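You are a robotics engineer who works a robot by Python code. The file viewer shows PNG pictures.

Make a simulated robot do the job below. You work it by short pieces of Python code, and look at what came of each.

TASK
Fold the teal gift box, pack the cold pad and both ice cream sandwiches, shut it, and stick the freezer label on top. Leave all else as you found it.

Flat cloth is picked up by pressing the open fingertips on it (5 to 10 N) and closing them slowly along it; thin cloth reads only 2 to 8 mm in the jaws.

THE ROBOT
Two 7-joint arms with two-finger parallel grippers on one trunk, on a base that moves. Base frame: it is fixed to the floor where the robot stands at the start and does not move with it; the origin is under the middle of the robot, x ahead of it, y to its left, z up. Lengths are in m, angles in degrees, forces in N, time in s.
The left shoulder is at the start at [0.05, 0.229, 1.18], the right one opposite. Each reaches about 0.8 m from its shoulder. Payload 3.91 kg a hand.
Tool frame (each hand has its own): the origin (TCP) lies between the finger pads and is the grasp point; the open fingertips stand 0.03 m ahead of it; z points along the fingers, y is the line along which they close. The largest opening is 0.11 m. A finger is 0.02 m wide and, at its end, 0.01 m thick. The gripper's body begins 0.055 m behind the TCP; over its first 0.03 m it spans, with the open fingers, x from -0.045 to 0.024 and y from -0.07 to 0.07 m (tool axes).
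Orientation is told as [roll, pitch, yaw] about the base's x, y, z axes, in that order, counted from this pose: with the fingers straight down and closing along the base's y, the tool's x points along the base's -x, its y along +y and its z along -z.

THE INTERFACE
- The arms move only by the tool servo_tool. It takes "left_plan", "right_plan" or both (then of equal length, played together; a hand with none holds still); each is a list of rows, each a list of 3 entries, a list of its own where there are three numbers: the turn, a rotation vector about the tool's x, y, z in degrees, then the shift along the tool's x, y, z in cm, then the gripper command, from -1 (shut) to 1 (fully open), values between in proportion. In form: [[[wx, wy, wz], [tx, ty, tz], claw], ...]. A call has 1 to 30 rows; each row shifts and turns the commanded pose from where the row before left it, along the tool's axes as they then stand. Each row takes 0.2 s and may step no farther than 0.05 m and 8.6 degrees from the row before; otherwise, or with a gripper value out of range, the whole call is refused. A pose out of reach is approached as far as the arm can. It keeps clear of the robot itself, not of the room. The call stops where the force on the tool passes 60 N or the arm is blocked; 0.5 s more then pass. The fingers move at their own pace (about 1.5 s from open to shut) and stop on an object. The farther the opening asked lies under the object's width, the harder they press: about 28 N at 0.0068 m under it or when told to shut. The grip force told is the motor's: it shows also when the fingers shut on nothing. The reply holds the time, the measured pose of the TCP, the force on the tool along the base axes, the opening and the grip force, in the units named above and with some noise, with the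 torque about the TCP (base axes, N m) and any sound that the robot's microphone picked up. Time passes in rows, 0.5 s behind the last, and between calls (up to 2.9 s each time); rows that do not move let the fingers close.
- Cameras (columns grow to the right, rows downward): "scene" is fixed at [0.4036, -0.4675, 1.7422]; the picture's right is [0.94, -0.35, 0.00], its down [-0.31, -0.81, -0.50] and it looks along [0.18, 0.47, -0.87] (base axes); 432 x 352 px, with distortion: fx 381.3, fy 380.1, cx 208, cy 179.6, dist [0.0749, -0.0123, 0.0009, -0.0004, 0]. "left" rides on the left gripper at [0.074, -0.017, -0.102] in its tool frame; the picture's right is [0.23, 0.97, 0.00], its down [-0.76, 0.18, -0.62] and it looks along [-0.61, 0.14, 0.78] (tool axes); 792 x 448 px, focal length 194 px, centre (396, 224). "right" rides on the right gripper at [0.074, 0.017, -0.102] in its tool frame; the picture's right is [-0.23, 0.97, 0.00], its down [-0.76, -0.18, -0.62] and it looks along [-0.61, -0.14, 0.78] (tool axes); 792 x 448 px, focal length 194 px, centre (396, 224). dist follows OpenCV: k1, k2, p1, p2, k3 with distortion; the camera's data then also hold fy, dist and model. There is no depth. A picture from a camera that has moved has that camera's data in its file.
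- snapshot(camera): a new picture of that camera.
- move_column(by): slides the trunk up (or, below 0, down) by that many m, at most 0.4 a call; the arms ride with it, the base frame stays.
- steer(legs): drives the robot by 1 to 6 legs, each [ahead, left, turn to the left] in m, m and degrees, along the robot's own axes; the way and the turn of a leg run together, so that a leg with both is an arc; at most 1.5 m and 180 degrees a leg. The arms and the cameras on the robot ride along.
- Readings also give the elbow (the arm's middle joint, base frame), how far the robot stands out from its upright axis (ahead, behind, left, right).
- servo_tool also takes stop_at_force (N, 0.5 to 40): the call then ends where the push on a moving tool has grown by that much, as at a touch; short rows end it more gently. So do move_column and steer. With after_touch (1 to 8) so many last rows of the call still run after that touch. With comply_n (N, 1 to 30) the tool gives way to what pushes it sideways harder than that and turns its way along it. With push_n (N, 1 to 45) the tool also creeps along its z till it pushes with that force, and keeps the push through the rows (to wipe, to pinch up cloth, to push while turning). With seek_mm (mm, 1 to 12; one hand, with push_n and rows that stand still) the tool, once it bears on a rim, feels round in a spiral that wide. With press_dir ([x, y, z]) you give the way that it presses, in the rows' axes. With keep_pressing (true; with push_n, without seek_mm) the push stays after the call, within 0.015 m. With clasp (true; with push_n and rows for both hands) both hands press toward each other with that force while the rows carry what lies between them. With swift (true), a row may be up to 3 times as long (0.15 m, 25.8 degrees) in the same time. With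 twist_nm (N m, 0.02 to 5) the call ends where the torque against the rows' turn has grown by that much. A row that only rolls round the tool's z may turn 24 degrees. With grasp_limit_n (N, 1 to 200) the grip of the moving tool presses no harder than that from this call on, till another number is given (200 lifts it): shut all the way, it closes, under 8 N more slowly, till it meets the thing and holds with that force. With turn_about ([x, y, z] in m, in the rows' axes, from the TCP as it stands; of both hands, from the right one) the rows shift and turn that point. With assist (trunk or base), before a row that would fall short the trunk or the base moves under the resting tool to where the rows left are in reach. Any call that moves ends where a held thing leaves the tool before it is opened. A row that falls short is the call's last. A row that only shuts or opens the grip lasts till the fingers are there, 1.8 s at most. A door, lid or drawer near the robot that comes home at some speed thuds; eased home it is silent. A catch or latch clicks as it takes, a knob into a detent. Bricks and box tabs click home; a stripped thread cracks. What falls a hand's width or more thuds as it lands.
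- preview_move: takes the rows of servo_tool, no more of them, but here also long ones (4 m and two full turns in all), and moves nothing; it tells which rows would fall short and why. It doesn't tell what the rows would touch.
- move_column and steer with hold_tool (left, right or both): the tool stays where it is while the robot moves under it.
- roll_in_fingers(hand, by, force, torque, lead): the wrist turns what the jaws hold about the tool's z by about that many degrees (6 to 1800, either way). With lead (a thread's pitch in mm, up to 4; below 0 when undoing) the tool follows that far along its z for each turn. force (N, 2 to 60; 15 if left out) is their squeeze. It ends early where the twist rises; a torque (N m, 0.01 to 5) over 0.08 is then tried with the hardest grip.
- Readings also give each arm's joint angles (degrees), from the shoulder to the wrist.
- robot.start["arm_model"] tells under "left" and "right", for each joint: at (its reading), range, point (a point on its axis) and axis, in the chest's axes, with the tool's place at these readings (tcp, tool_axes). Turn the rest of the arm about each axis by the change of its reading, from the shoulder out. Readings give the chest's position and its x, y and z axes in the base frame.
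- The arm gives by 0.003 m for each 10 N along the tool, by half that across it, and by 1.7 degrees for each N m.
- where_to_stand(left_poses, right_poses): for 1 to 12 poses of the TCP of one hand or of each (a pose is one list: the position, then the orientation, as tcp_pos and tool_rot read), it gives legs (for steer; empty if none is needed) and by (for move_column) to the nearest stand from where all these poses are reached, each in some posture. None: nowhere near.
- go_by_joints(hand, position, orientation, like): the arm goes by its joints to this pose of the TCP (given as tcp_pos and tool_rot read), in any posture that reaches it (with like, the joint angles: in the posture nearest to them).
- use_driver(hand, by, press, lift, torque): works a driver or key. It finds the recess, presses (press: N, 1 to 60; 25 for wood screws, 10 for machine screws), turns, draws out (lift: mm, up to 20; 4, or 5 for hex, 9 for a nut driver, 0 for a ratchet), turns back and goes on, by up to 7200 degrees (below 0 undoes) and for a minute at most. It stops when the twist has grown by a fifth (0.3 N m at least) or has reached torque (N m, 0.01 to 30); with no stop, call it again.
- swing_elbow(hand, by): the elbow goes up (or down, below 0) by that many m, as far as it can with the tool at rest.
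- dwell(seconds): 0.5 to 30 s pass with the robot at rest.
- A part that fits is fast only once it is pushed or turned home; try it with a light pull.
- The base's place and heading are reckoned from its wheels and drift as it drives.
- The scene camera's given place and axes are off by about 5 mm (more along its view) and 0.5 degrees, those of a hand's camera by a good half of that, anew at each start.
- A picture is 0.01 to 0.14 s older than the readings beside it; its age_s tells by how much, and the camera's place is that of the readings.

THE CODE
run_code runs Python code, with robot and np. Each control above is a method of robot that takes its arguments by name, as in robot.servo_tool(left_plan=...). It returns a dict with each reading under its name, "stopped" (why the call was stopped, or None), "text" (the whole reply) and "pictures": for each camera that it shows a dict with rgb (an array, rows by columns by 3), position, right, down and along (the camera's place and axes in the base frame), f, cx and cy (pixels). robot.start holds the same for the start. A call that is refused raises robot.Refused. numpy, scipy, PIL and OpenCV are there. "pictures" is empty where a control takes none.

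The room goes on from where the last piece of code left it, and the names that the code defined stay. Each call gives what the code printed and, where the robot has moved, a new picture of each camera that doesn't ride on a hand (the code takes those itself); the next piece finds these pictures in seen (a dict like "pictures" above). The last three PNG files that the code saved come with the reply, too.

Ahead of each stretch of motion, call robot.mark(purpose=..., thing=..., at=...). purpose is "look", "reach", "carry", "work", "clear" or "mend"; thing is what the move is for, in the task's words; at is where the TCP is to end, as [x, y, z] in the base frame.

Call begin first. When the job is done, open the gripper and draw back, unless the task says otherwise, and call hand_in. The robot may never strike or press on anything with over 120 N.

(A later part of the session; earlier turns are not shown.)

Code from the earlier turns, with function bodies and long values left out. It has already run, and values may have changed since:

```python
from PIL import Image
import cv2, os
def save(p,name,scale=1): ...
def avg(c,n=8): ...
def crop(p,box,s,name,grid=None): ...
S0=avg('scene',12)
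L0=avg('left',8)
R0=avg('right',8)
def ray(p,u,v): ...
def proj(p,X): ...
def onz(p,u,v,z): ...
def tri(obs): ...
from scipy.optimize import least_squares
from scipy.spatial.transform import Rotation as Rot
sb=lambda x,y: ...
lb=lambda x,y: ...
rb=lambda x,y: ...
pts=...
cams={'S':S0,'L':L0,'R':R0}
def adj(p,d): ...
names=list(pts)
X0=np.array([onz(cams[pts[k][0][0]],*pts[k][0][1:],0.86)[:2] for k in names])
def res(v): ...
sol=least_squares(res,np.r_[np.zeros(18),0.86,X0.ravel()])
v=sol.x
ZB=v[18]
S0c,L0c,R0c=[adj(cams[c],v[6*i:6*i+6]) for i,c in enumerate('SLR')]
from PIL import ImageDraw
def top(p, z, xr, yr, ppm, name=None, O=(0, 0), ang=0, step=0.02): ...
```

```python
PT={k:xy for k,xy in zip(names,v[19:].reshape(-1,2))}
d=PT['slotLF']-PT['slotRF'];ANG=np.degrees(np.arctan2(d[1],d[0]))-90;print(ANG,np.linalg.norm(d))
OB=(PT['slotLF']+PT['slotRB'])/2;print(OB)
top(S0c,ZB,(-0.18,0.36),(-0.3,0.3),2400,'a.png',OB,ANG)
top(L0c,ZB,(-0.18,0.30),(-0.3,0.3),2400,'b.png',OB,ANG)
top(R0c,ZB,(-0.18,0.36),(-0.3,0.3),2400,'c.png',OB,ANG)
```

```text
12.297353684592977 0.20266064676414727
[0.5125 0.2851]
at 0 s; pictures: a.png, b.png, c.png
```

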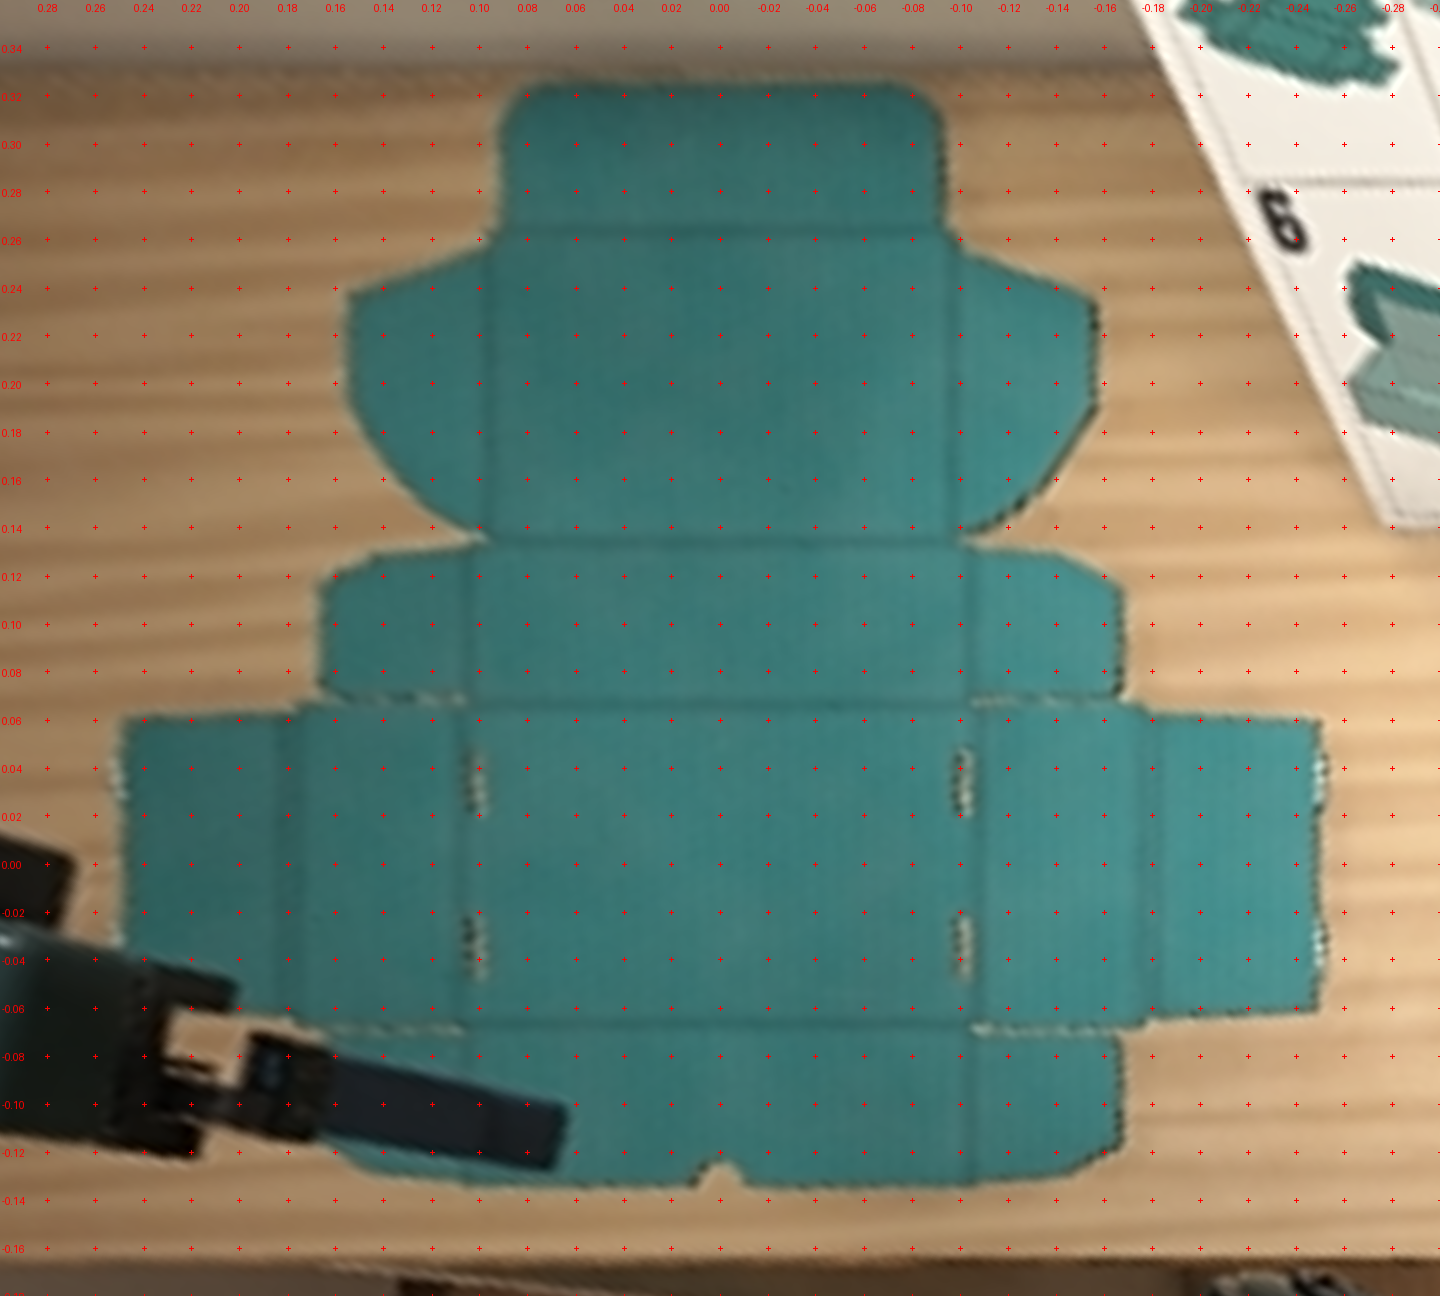

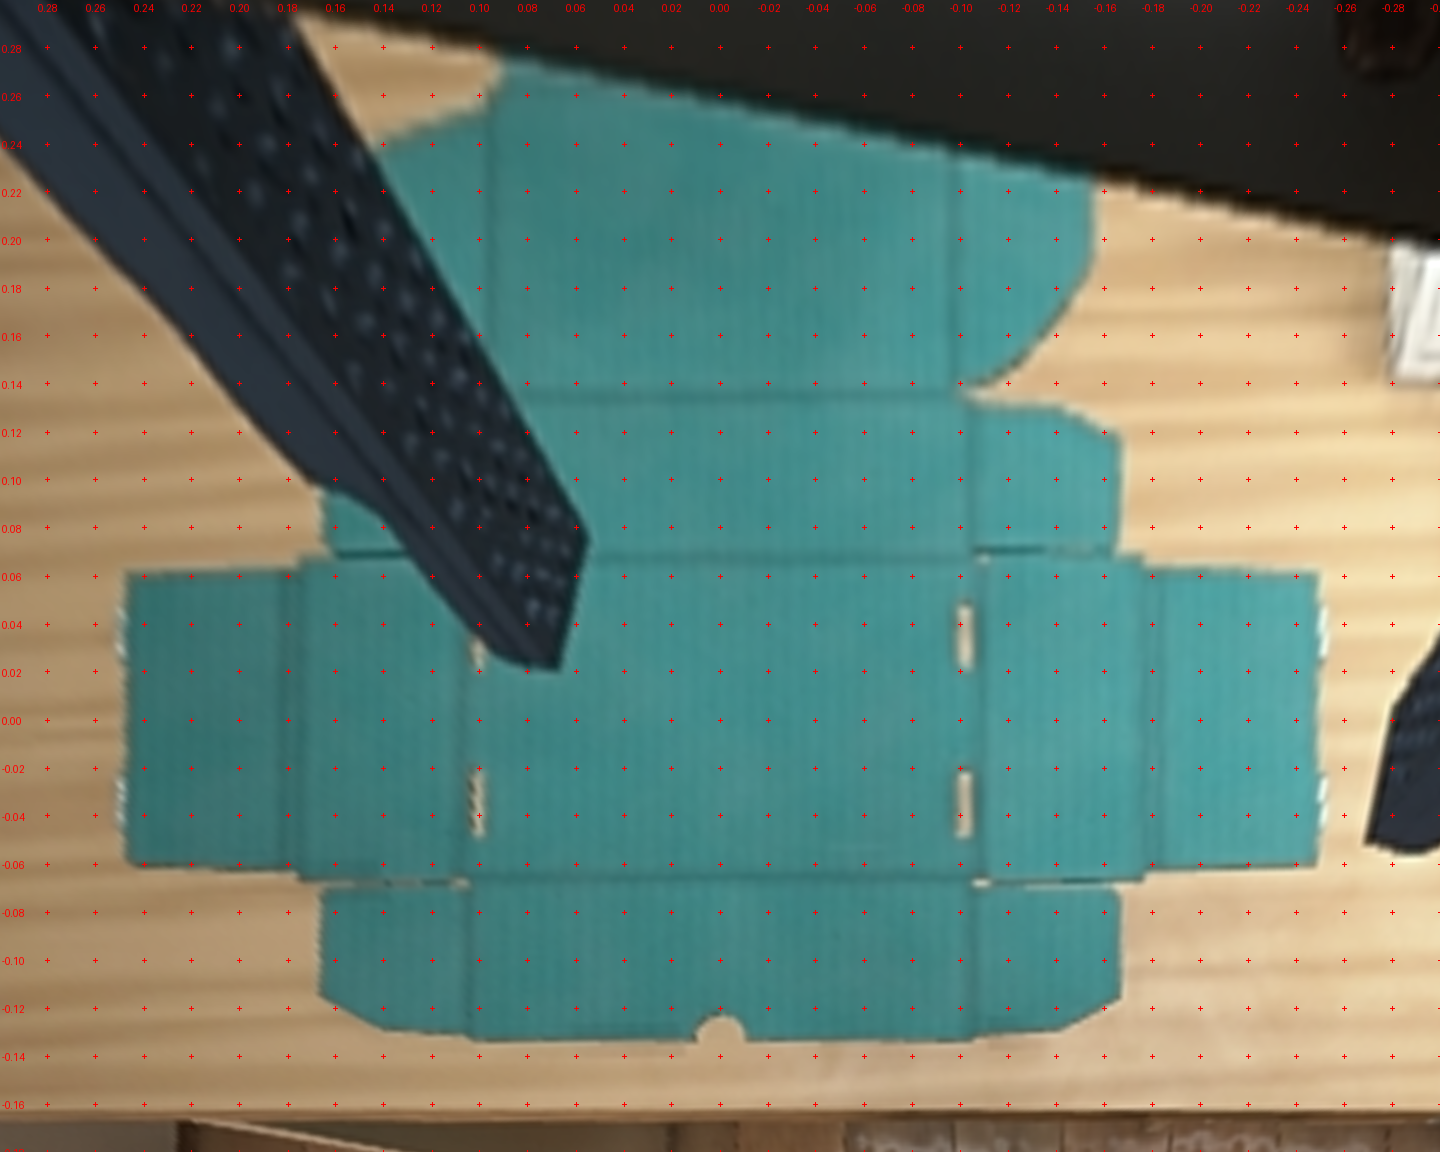

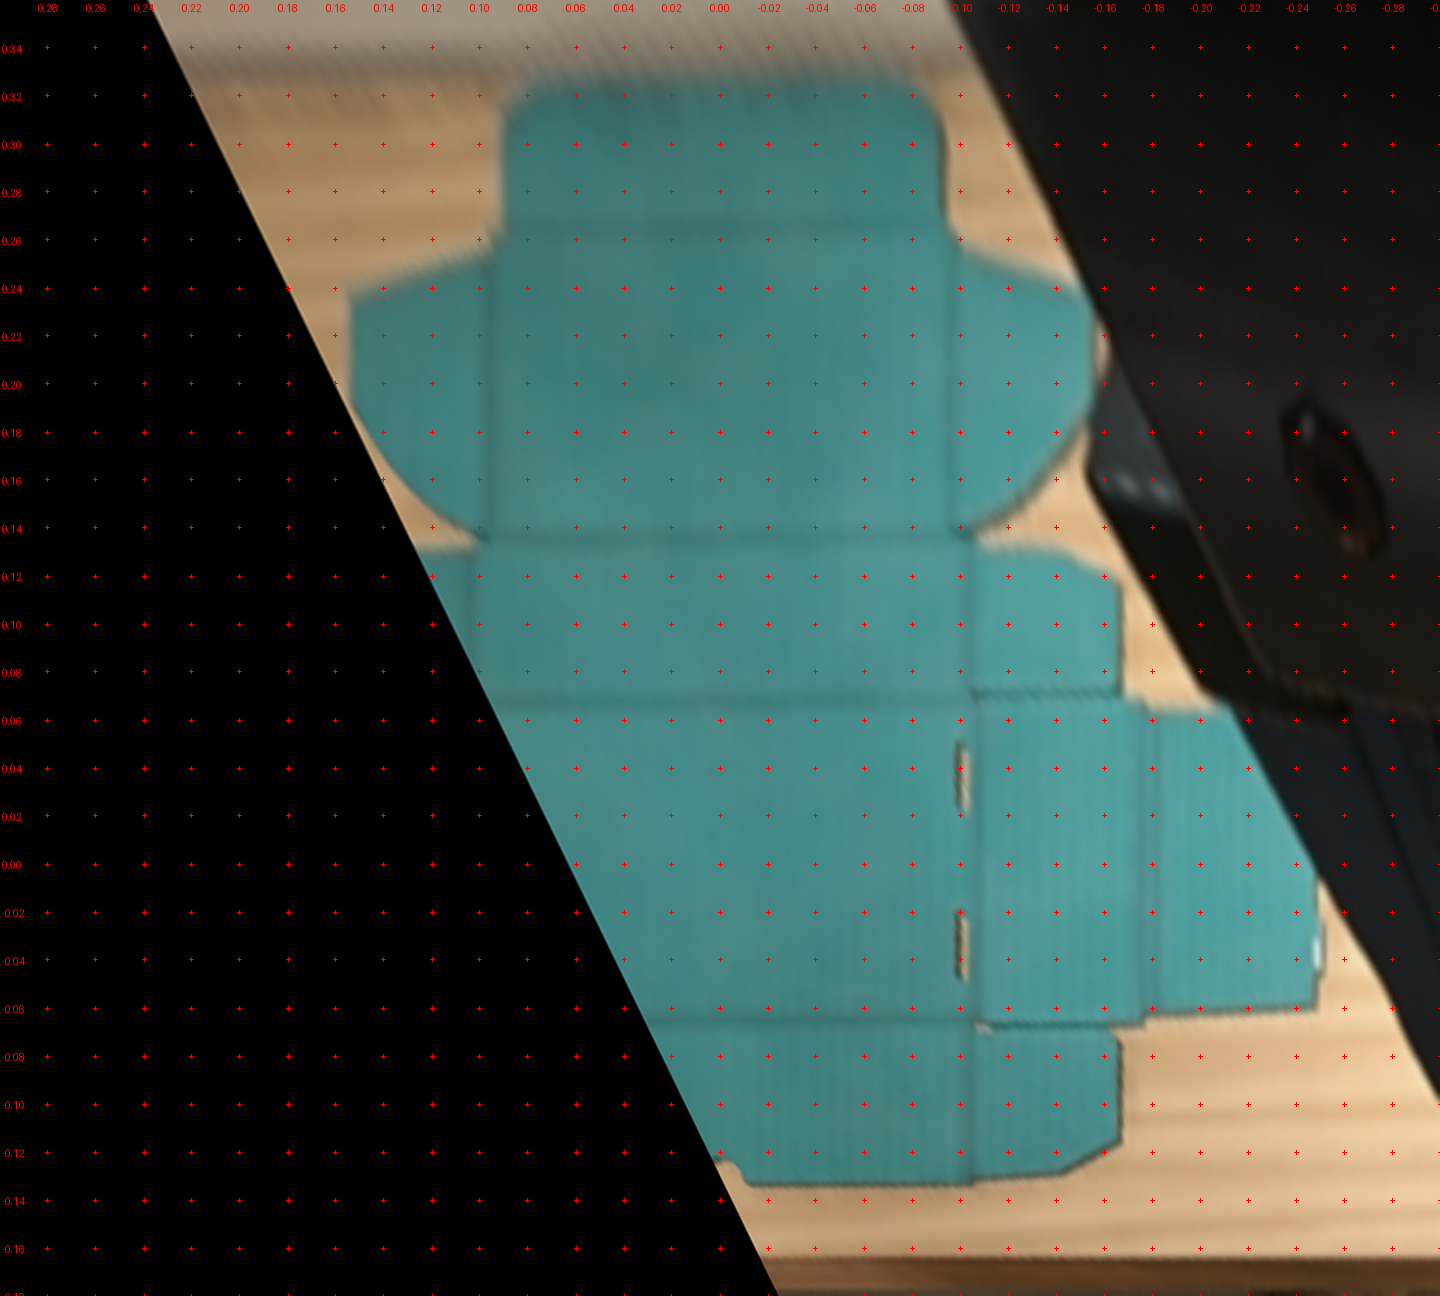

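```python
AM=robot.start['arm_model']
R0m=np.diag([-1.,1,-1])
def rpy2R(r): return Rot.from_euler('xyz',r,degrees=True).as_matrix()@R0m
def R2rpy(R): return Rot.from_matrix(R@R0m).as_euler('xyz',degrees=True)
def rv(a,deg): 
    a=np.array(a,float);return Rot.from_rotvec(a/np.linalg.norm(a)*np.radians(deg)).as_matrix()
Rx=lambda d:rv([1,0,0],d);Ry=lambda d:rv([0,1,0],d);Rz=lambda d:rv([0,0,1],d)
def fk(h,q,full=False):
    m=AM[h];R=np.eye(3);t=np.zeros(3);P=[];A=[]
    for i in range(7):
        p=np.array(m['point'][i]);a=np.array(m['axis'][i]);P.append(R@p+t);A.append(R@a)
        Ri=rv(a,q[i]-m['at'][i]);t=t+R@(p-Ri@p);R=R@Ri
    out=(R@np.array(m['tcp'])+t,R@np.array(m['tool_axes']).T)
    return out+(np.array(P),np.array(A)) if full else out
def ik(h,p,R,q0,it=60):
    q=np.array(q0,float);rg=np.array(AM[h]['range']);mid=rg.mean(1);hw=(rg[:,1]-rg[:,0])/2
    for k in range(it):
        pp,RR,Ps,As=fk(h,q,True)
        e=np.r_[p-pp,0.3*Rot.from_matrix(R@RR.T).as_rotvec()]
        J=np.vstack([np.cross(As,pp-Ps).T,0.3*As.T])
        s=(q-mid)/hw;g=-0.15*s**5
        Jp=J.T@np.linalg.inv(J@J.T+1e-4*np.eye(6))
        dq=Jp@e+(np.eye(7)-Jp@J)@g*(k<it-8)
        dq*=min(1,0.3/np.abs(dq).max()) if np.abs(dq).max()>0 else 1
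        q=np.clip(q+np.degrees(dq),rg[:,0]+1,rg[:,1]-1)
    pp,RR,Ps,As=fk(h,q,True)
    return q,np.linalg.norm(np.r_[p-pp,0.3*Rot.from_matrix(R@RR.T).as_rotvec()]),Ps
# finger outline from left camera in the tool frame
Rt=rpy2R(robot.start['left_tool_rot']);pt=np.array(robot.start['left_tcp_pos'])
def totool(u,v,y):
    o,d=ray(L0,u,v);o=Rt.T@(o-pt);d=Rt.T@d;return o+d*(y-o[1])/d[1]
for a in [(757,441),(718,513),(810,724),(912,735),(770,470),(830,580)]:
    print(a,totool(280+a[0]/4,90+a[1]/4,0.055))
for a in [(183,318),(184,408),(70,610),(0,610),(150,372)]:
    print(a,totool(280+a[0]/4,90+a[1]/4,-0.055))
def toB(p): 
    p=np.array(p,float);return np.r_[Rz(-ANG)[:2,:2]@(p[:2]-OB),p[2:]]
print('leg foot',toB(onz(L0c,480,91.5,0)),toB(onz(R0c,575,20,0)),toB(onz(R0c,437,117,0)))
print('robot',toB([0,0]))
crop(L0,(440,180,560,300),9,'a.png',10)
crop(L0,(220,150,340,270),9,'b.png',10)
crop(S0,(0,0,150,352),4,'c.png',20)
```

```text
(757, 441) [0.0096 0.055  0.0261]
(718, 513) [-0.0082  0.055   0.026 ]
(810, 724) [-0.0077  0.055  -0.0283]
(912, 735) [ 0.0084  0.055  -0.0422]
(770, 470) [0.009  0.055  0.0169]
(830, 580) [ 0.0089  0.055  -0.0135]
(183, 318) [ 0.0074 -0.055   0.0311]
(184, 408) [-0.012  -0.055   0.0321]
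(70, 610) [-0.0127 -0.055  -0.0243]
(0, 610) [ 0.0034 -0.055  -0.0405]
(150, 372) [ 0.0061 -0.055   0.0123]
leg foot [-0.1429  0.3404  0.    ] [-0.148   0.3184  0.    ] [-0.052  -0.3082  0.    ]
robot [-0.5615 -0.1694]
at 0 s; pictures: a.png, b.png, c.png
```

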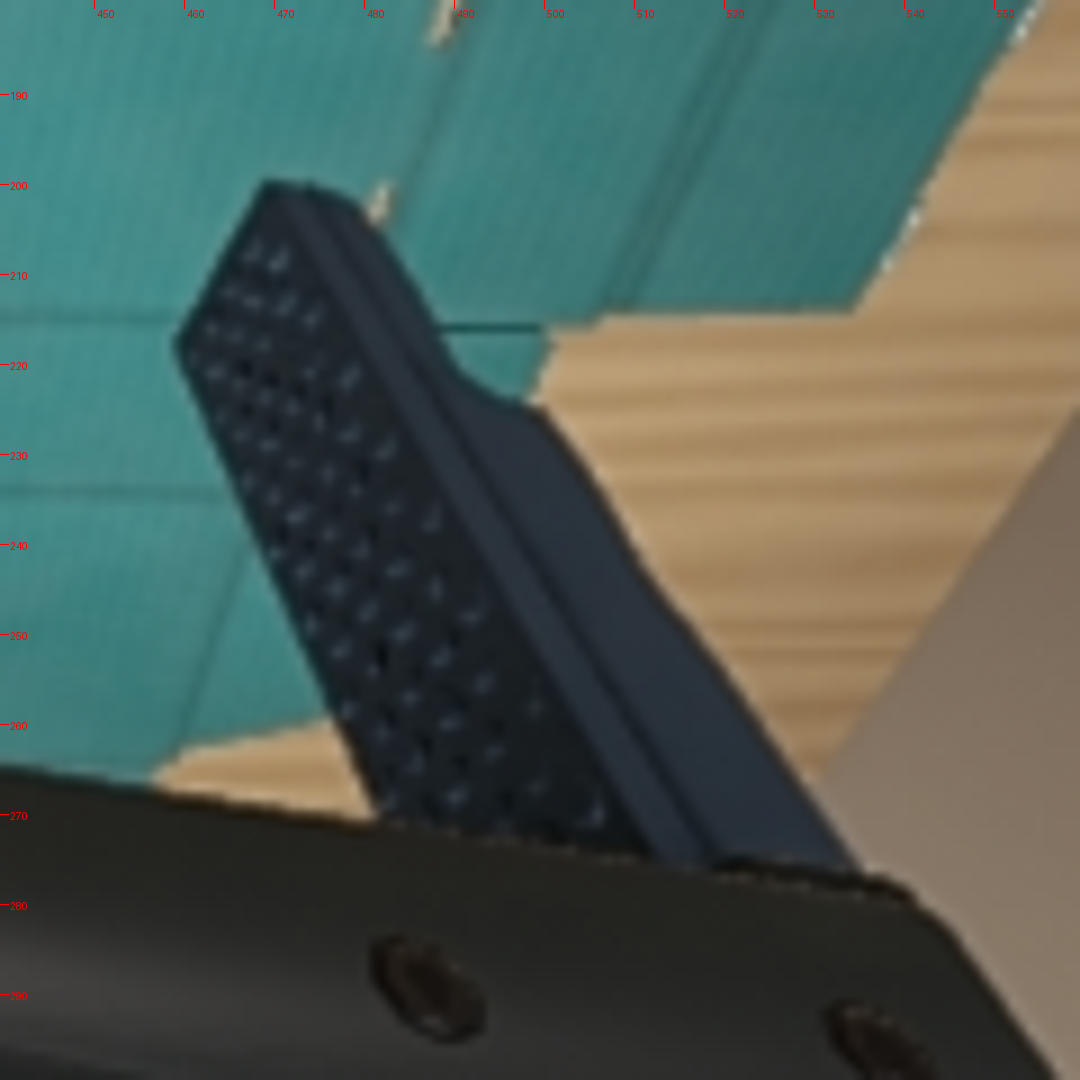

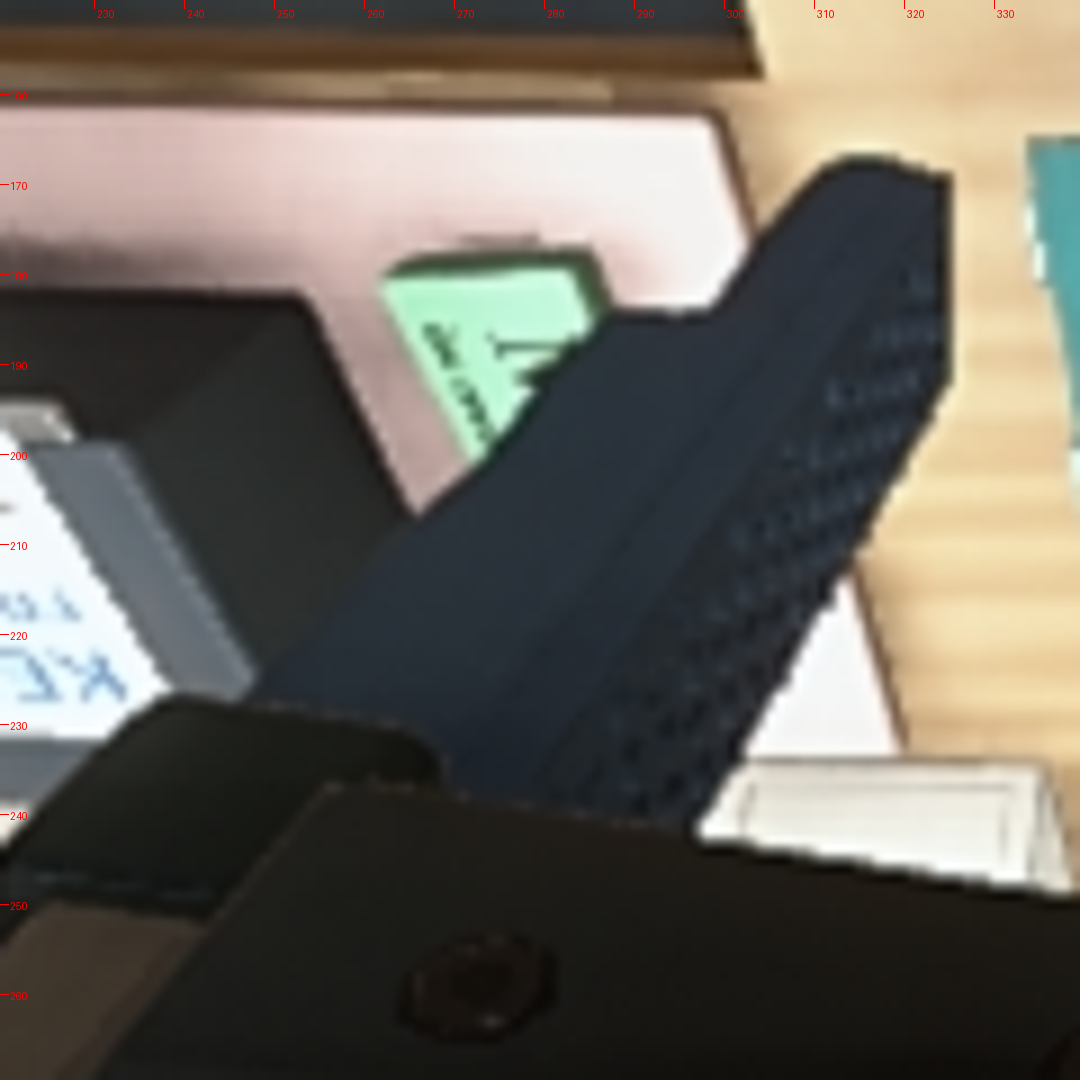

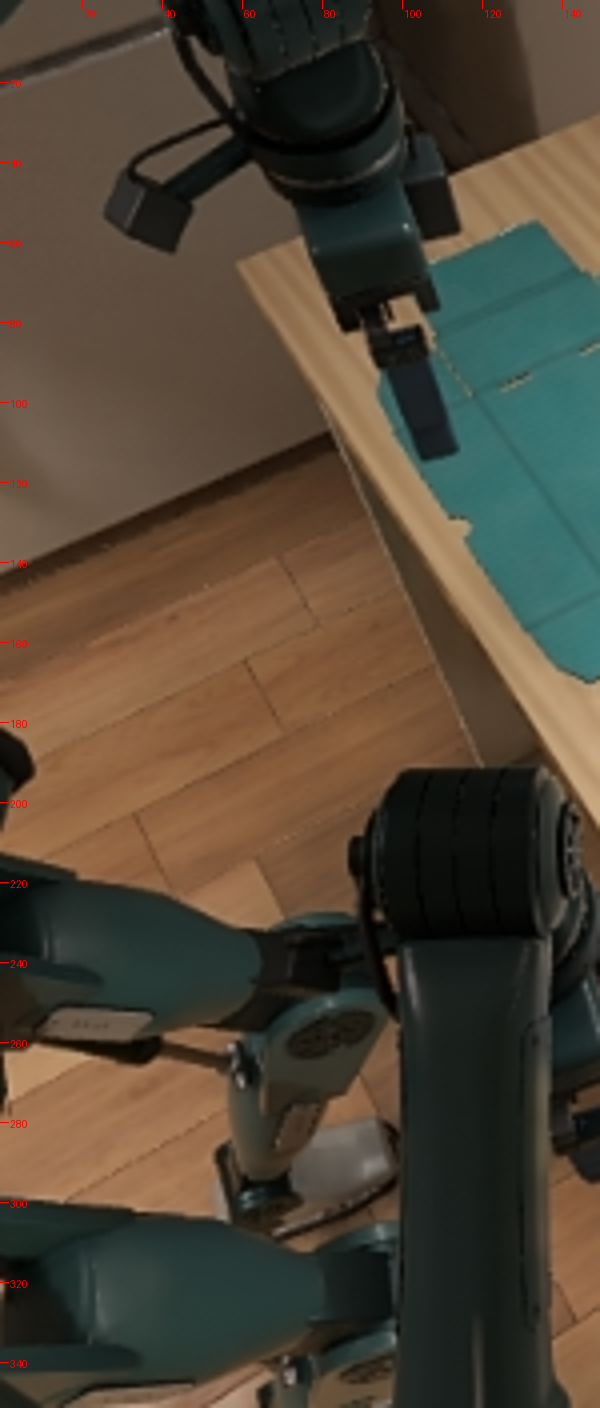

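```python
print('cab',toB(onz(S0c,0,144,0)),toB(onz(S0c,82,108,0)), toB(onz(L0c,640,0,0)),toB(onz(L0c,581,113,0)))
print('knee?',[onz(S0c,88,232,z) for z in (0.4,0.5,0.6)], 'foot',onz(S0c,98,290,0.03))
crop(S0,(180,150,380,352),7,'a.png',10)
crop(L0,(110,140,330,270),7,'b.png',10)
crop(R0,(320,190,530,290),7,'c.png',10)
```

```text
cab [-0.5595  0.9607  0.    ] [-0.0813  0.9605  0.    ] [-0.4848  0.9436  0.    ] [-0.0518  0.9514  0.    ]
knee? [array([0.168 , 0.2131, 0.4   ]), array([0.1854, 0.1625, 0.5   ]), array([0.2028, 0.1119, 0.6   ])] foot [0.0902 0.1123 0.03  ]
at 0 s; pictures: a.png, b.png, c.png
```

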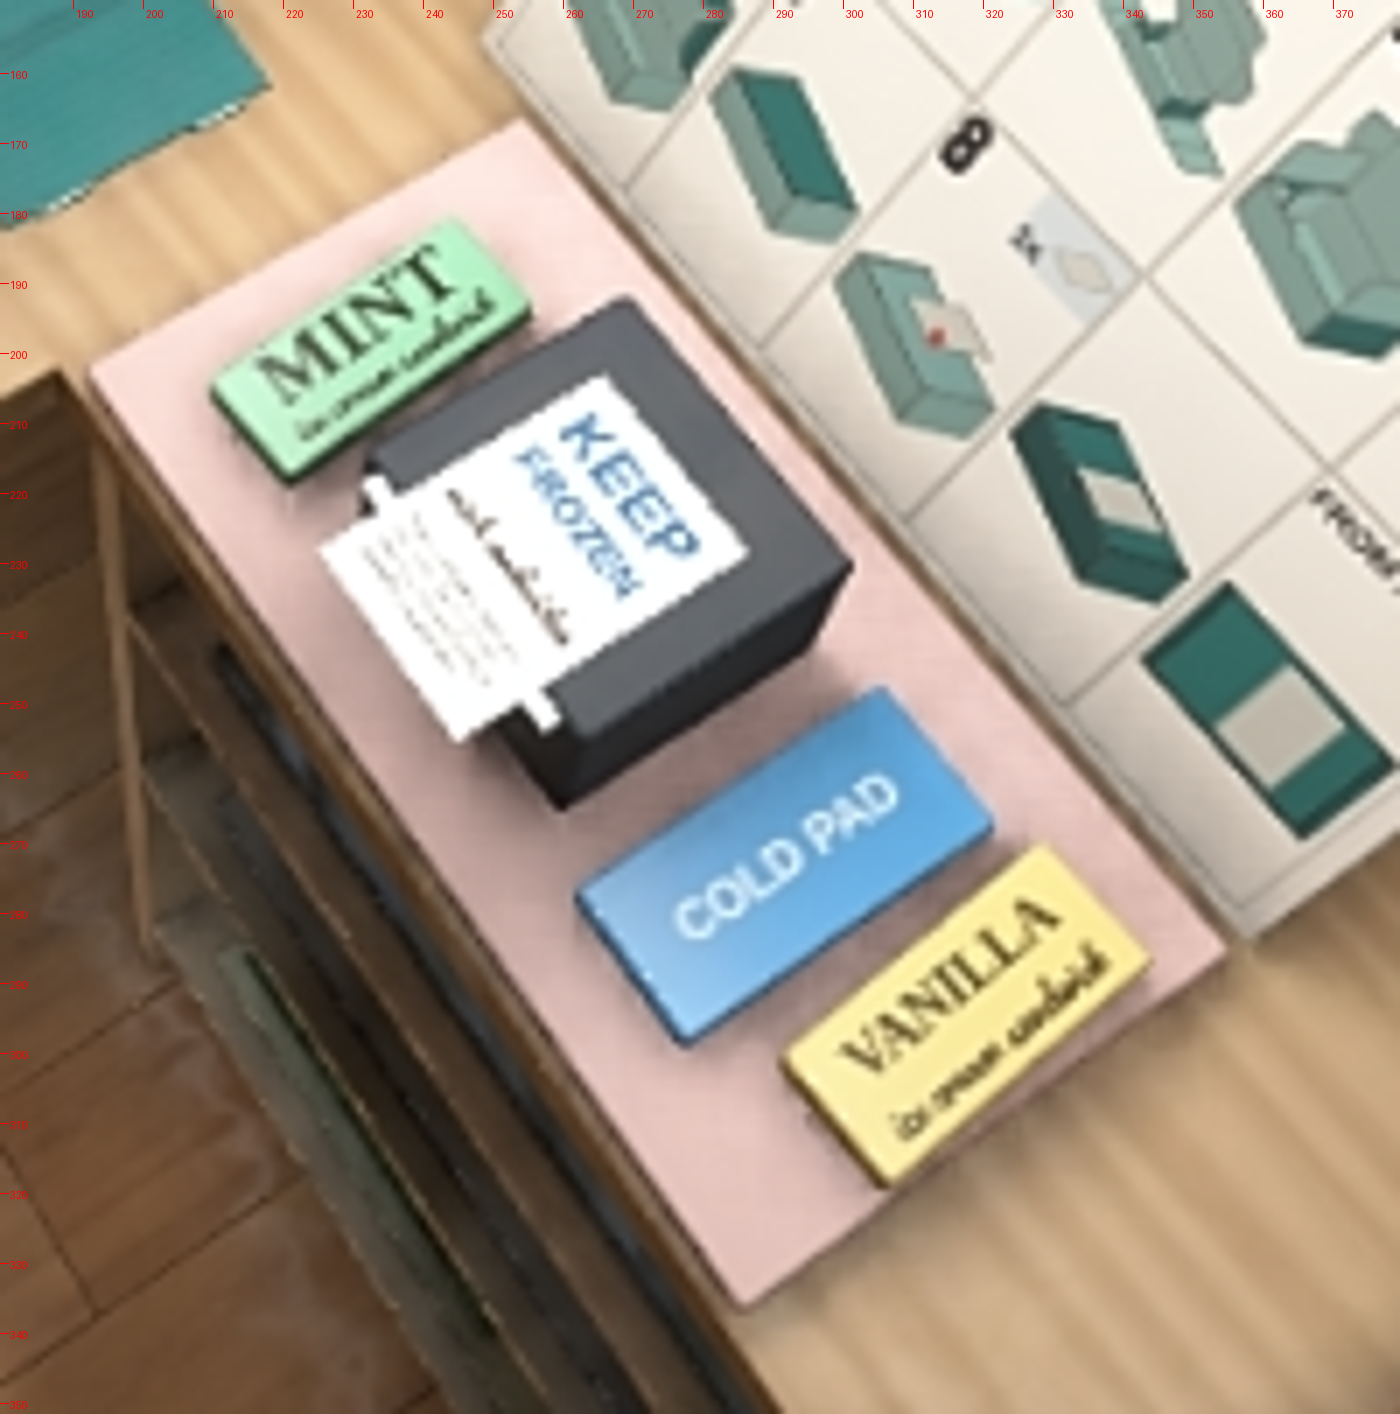

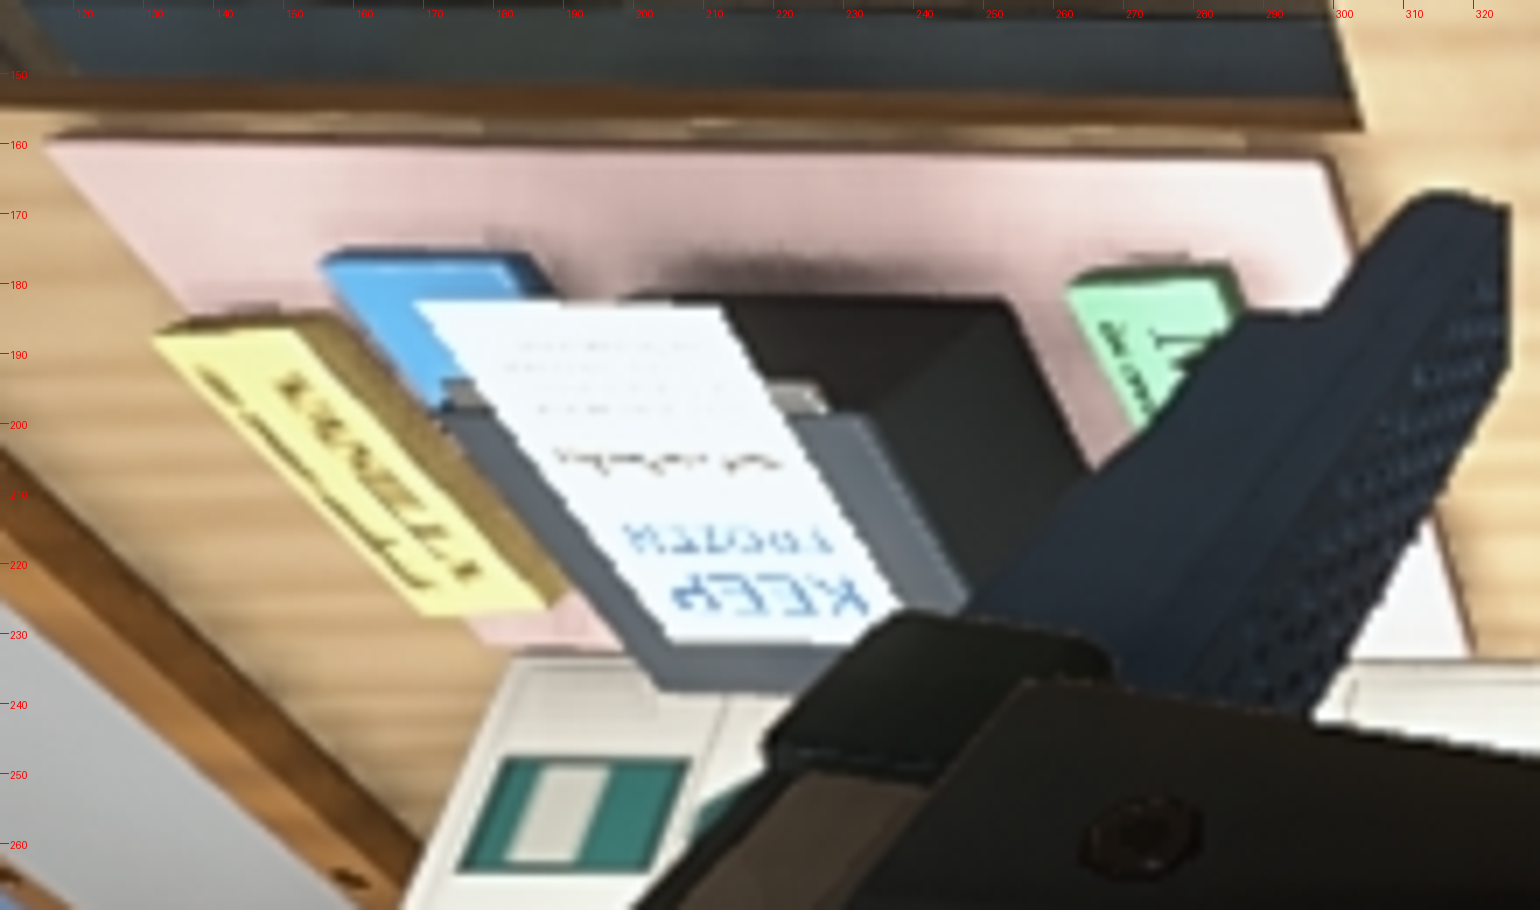

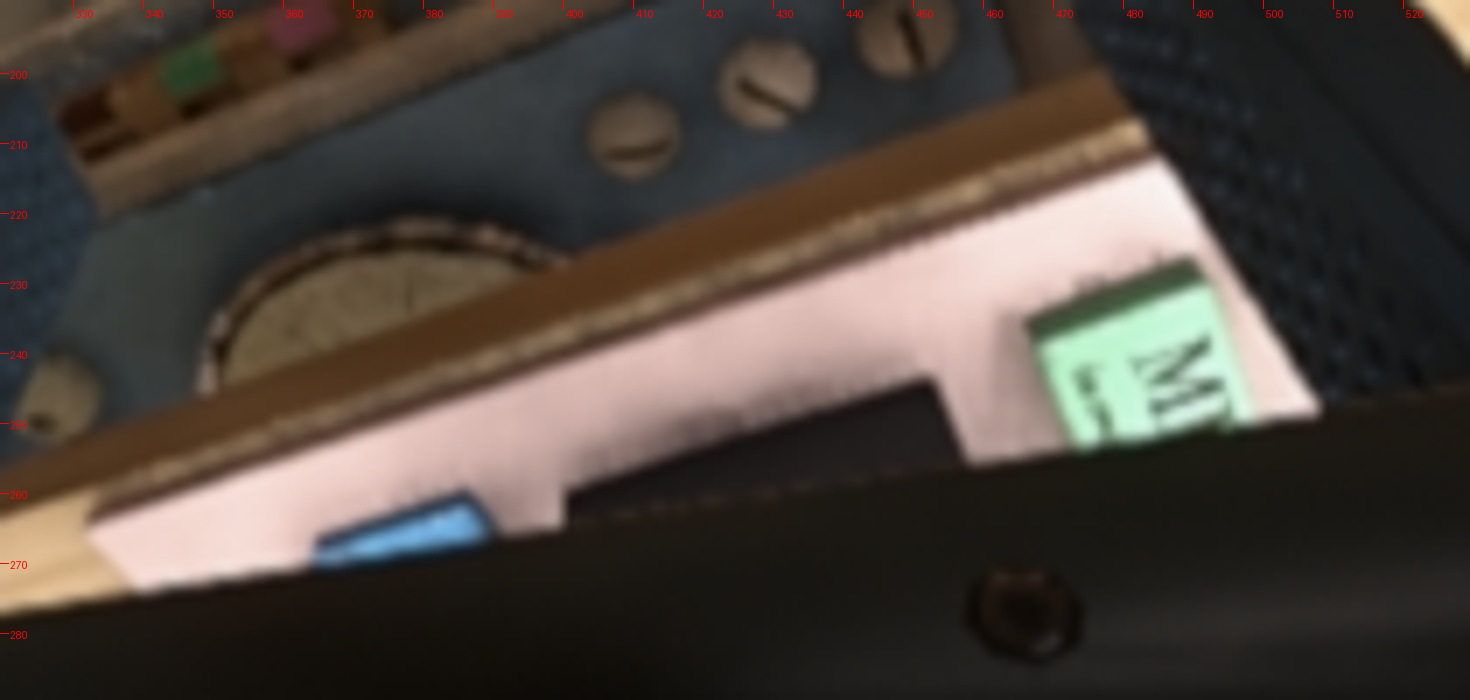

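```python
sb=lambda x,y:(S0c,180+x/7,150+y/7)
lb=lambda x,y:(L0c,110+x/7,140+y/7)
rb=lambda x,y:(R0c,320+x/7,190+y/7)
it={'matFL':[sb(88,371),lb(1324,162),rb(1160,158)],'matFR':[sb(743,1309),lb(45,143),rb(85,528)],
'mintFL':[sb(210,385),lb(1216,280),rb(1208,277)],'mintFR':[sb(288,479),lb(1064,287),rb(1028,343)],
'padFL':[sb(577,896),lb(503,262),rb(470,502)],'padFR':[sb(684,1045),lb(318,262),rb(314,549)],
'vanFL':[sb(784,1055),lb(295,328)],'vanFR':[sb(889,1186),lb(151,337)],'vanBL':[sb(1044,840),lb(549,610)],'vanBR':[sb(1153,961),lb(423,616)],
'labFL':[sb(316,547),lb(720,306)],'labFR':[sb(456,744),lb(412,300)],'labBR':[sb(749,552),lb(668,642)],'dispBR':[sb(853,566),lb(659,690)],'dispFL':[sb(366,450),lb(866,415)],'dispFRb':[sb(562,810),lb(625,297),rb(566,493)]}
for k,o in it.items():
    X,e=tri(o);print(k,toB(X),e)
def sB(x,y,z): return toB(onz(*sb(x,y),z))
print('mint',[sB(*a,0.883) for a in [(210,385),(288,479),(535,310),(450,215)]])
print('pad',[sB(*a,0.877) for a in [(577,896),(684,1045),(997,823),(882,685)]])
print('van',[sB(*a,0.883) for a in [(784,1055),(889,1186),(1153,961),(1044,840)]])
print('lab',[sB(*a,0.94) for a in [(316,547),(456,744),(749,552),(605,372)]])
print('card',sB(480,37,0.862),sB(1252,946,0.862))
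def Bp(X,Y,Z): return np.r_[OB+Rz(ANG)[:2,:2]@[X,Y],ZT+Z]
ZT=0.8615
def test(stand,h,pB,RB,cz=1.18):
    p=np.array([pB[0]-stand[0],pB[1]-stand[1],ZT+pB[2]-cz])
    q,e,Ps=ik(h,p,RB@R0m,AM[h]['at']);return q.round(),round(e,4),(Ps[3]+[stand[0],stand[1],cz]).round(2)
for stand in [(-0.46,-0.10),(-0.48,0.0)]:
  print(stand)
  for h,pB,RB,n in [('left',(0,0.1,0.03),np.eye(3),'hold'),('right',(-0.08,-0.05,0.03),Rz(90),'front+90'),('right',(-0.08,-0.05,0.03),Rz(-90),'front-90'),('right',(0.1,-0.11,0.03),np.eye(3),'ear'),
     ('right',(0.06,-0.105,0.06),Ry(45),'earp+'),('right',(0.06,-0.105,0.06),Ry(-45),'earp-'),('right',(0,-0.2,0.03),np.eye(3),'side'),('left',(0,0.2,0.03),np.eye(3),'side'),('right',(0,-0.03,0.03),np.eye(3),'hold'),
     ('right',(0.045,-0.66,0.035),np.eye(3),'van'),('right',(0,0,0.12),Rz(90),'put'),('right',(0,0,0.12),Rz(-90),'put-'),('right',(-0.04,-0.46,0.08),Ry(-70),'label'),('right',(-0.07,0,0.08),Ry(-70),'label put')]:
    print(h,n,*test(stand,h,pB,RB))
```

```text
matFL [-0.0635 -0.3325  0.8637] [0.015, 0.009, 0.022]
matFR [-0.0681 -0.696   0.8734] [0.0012, 0.0009, 0.0003]
mintFL [-0.0369 -0.3548  0.8866] [0.0012, 0.001, 0.0005]
mintFR [-0.0344 -0.4017  0.8877] [0.0011, 0.0012, 0.0003]
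padFL [-0.0374 -0.5718  0.8841] [0.0014, 0.0009, 0.0012]
padFR [-0.0375 -0.6271  0.8843] [0.0015, 0.0019, 0.0013]
vanFL [-0.0156 -0.6471  0.8888] [0.0004, 0.0004]
vanFR [-0.013  -0.6933  0.8896] [0.0013, 0.0013]
vanBL [ 0.0972 -0.6397  0.8901] [0.0005, 0.0005]
vanBR [ 0.0996 -0.6863  0.8909] [0.0011, 0.0011]
labFL [-0.0572 -0.4483  0.9487] [0.0006, 0.0006]
labFR [-0.0581 -0.5259  0.9498] [0.0007, 0.0007]
labBR [ 0.0563 -0.5256  0.9524] [0.0009, 0.0009]
dispBR [ 0.0818 -0.5464  0.9481] [0.0001, 0.0001]
dispFL [-0.0237 -0.4284  0.947 ] [0.0007, 0.0007]
dispFRb [-0.0238 -0.5459  0.8799] [0.0011, 0.0009, 0.0015]
mint [array([-0.037 , -0.3541,  0.883 ]), array([-0.0342, -0.4001,  0.883 ]), array([ 0.0788, -0.3933,  0.883 ]), array([ 0.0764, -0.3439,  0.883 ])]
pad [array([-0.0367, -0.5716,  0.877 ]), array([-0.037 , -0.6271,  0.877 ]), array([ 0.0933, -0.6264,  0.877 ]), array([ 0.093 , -0.5701,  0.877 ])]
van [array([-0.0143, -0.6467,  0.883 ]), array([-0.0124, -0.6934,  0.883 ]), array([ 0.1018, -0.6864,  0.883 ]), array([ 0.0997, -0.6393,  0.883 ])]
lab [array([-0.0556, -0.4456,  0.94  ]), array([-0.0563, -0.5238,  0.94  ]), array([ 0.0605, -0.523 ,  0.94  ]), array([ 0.0613, -0.4461,  0.94  ])]
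card [ 0.1424 -0.275   0.862 ] [ 0.1409 -0.6991  0.862 ]
(-0.46, -0.1)
left hold [  82.   45.  -97.  100.  -98.   78. -124.] 0.0 [-0.18  0.33  1.14]
right front+90 [  90.    5. -108.   95.  -92.   73. -171.] 0.0466 [-0.1  -0.34  1.17]
right front-90 [  83.    6. -100.   95.  -98.   80.   -1.] 0.0 [-0.1  -0.34  1.14]
right ear [  82.    3.  -95.   53.  -93.   80. -129.] 0.0 [-0.1  -0.33  1.13]
right earp+ [  79.   -9.  -83.   21.  -79.  114. -145.] 0.0476 [-0.11 -0.26  1.12]
right earp- [  90.   13. -113.  100. -142.   73.  -75.] 0.0 [-0.1  -0.38  1.17]
right side [  82.   29.  -97.   95.  -98.   79. -113.] 0.0 [-0.13 -0.46  1.14]
left side [  79.   58.  -94.   99.  -98.   78. -138.] 0.0 [-0.23  0.38  1.15]
right hold [  83.   -0.  -99.   72.  -95.   80. -107.] 0.0 [-0.1  -0.31  1.14]
right van [  76.   60.  -85.   50.  -91.   80. -171.] 0.1013 [-0.24 -0.59  1.14]
right put [  90.   -5.  -92.   69.  -89.   88. -171.] 0.1318 [-0.1  -0.28  1.18]
right put- [ 94.  -5. -97.  69. -84.  85. -16.] 0.0 [-0.1  -0.28  1.2 ]
right label [  40.   92.  -82.  140. -163.   52.  -71.] 0.2639 [-0.4  -0.64  1.18]
right label put [  96.  -22. -127.  104. -145.  102.  -39.] 0.0011 [-0.13 -0.2   1.2 ]
(-0.48, 0.0)
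left hold [  84.   27.  -99.   90.  -96.   78. -116.] 0.0 [-0.15  0.35  1.15]
right front+90 [  94.   21. -113.  105.  -92.   69. -171.] 0.0844 [-0.13 -0.32  1.19]
right front-90 [  82.   24.  -98.  104. -101.   80.   -8.] 0.0 [-0.14 -0.34  1.13]
right ear [  82.   16.  -95.   58.  -93.   80. -137.] 0.0 [-0.13 -0.3   1.13]
right earp+ [  80.   -1.  -88.   21.  -79.  114. -155.] 0.049 [-0.13 -0.21  1.13]
right earp- [  83.   33. -105.  107. -149.   69.  -88.] 0.0 [-0.16 -0.38  1.14]
right side [  80.   43.  -94.   95.  -98.   80. -127.] 0.0 [-0.19 -0.42  1.14]
left side [  82.   42.  -97.   95.  -97.   78. -127.] 0.0 [-0.19  0.42  1.15]
right hold [  83.   16.  -98.   83.  -96.   79. -112.] 0.0 [-0.13 -0.3   1.14]
right van [  74.   52.  -70.   24. -101.   82. -171.] 0.2057 [-0.23 -0.46  1.13]
right put [  91.   12.  -93.   82.  -89.   88. -171.] 0.1531 [-0.12 -0.27  1.18]
right put- [ 94.  12. -98.  82. -85.  84. -20.] 0.0 [-0.12 -0.27  1.2 ]
right label [ 137.  120. -146.  117. -161.   17. -136.] 0.086 [-0.52 -0.5   1.06]
right label put [ 103.  -11. -137.  120. -150.   99.  -30.] 0.0 [-0.13 -0.16  1.24]
at 0 s; pictures: none, as the robot has not moved
```

```python
ST=dict(robot.start);CMD={};GR={'left':1.0,'right':1.0};LOG=[]
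def meas(h,r=None):
    r=r or ST;return np.array(r[h+'_tcp_pos'],float),rpy2R(r[h+'_tool_rot'])
def upd(r):
    for k,x in r.items():
        if k not in('pictures',): ST[k]=x
    LOG.append({k:x for k,x in r.items() if k!='pictures'});return r
def RB(): return Rz(ANG)
def b2w(p,R=None):
    q=Bp(*p);return q if R is None else (q,RB()@R@R0m)
def w2b(p): 
    q=toB(p);q[2]-=ZT;return q
def show(r=None,hs=('left','right')):
    r=r or ST
    for h in hs:
        p,R=meas(h,r)
        print(h,'B',w2b(p),'rpyB',R2rpy(RB().T@R).round(1),'F_B',(RB().T@np.array(r[h+'_contact_force'])).round(1),'open',r[h+'_opening'],'gf',r[h+'_gripper_force'],'q',np.round(r[h+'_joint angles']).astype(int))
    extra=[l for l in r['text'].split('\n') if not any(l.startswith(k) for k in ('left_','right_','clock','trunk travel','robot x','stands out','chest'))]
    print('t',r['clock'],'stopped',r['stopped'],'chest',r['chest position'],extra)
tgt=Bp(-0.45,-0.10,0)[:2];cur=np.array(ST['robot x, y, heading'])
turn=ANG-cur[2];leg=Rz(-cur[2]-turn/2)[:2,:2]@(tgt-cur[:2]);print(tgt,leg,turn)
robot.mark(purpose='reach',thing='teal gift box',at=list(Bp(-0.09,-0.305,0.197)))
r=upd(robot.steer(legs=[[float(leg[0]),float(leg[1]),float(turn)]]))
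print(r['text']);show()
S1=avg('scene',4);L1=avg('left',4);R1=avg('right',4)
save(L1,'a.png',2);save(R1,'b.png',2)
```

```text
[0.0942 0.0916] [0.1014 0.0785] 12.397353684592977
clock: 1.7
left_tcp_pos: [0.4448, 0.3125, 1.1658]
left_tool_rot: [0.0, 0.0, 12.5]
left_contact_force: [0.5, 0.3, 0.7]
left_torque: [-0.02, 0.02, -0.01]
left_opening: 0.11
left_gripper_force: 0.1
left_joint angles: [108.9, 39.1, -79.6, 107.2, -68.6, 106.3, -107.4]
left_elbow: [0.2827, 0.5511, 1.2662]
right_tcp_pos: [0.491, -0.0335, 1.0565]
right_tool_rot: [0.0, 0.0, 12.3]
right_contact_force: [-0.4, -0.3, -0.3]
right_torque: [-0.06, -0.03, -0.01]
right_opening: 0.1101
right_gripper_force: 0.0
right_joint angles: [70.3, 49.6, -52.7, 124.3, -88.5, 115.2, -109.2]
right_elbow: [0.4386, -0.301, 1.1203]
trunk travel left (down, up): [-0.4, 0.103]
robot x, y, heading: [0.0882, 0.0883, 12.1]
stands out: [0.437, 0.295, 0.473, 0.524]
chest position: [0.0919, 0.09, 1.18]
chest axes: [[0.9769, 0.2139, -0.0003], [-0.2139, 0.9769, -0.0004], [0.0002, 0.0004, 1.0]]
left B [-0.0604  0.0412  0.3043] rpyB [0.  0.  0.2] F_B [0.6 0.2 0.7] open 0.11 gf 0.1 q [ 109   39  -80  107  -69  106 -107]
right B [-0.0889 -0.3067  0.195 ] rpyB [0. 0. 0.] F_B [-0.5 -0.2 -0.3] open 0.1101 gf 0.0 q [  70   50  -53  124  -88  115 -109]
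t 1.7 stopped None chest [0.0919, 0.09, 1.18] []
at 2 s; pictures: scene, a.png, b.png
```

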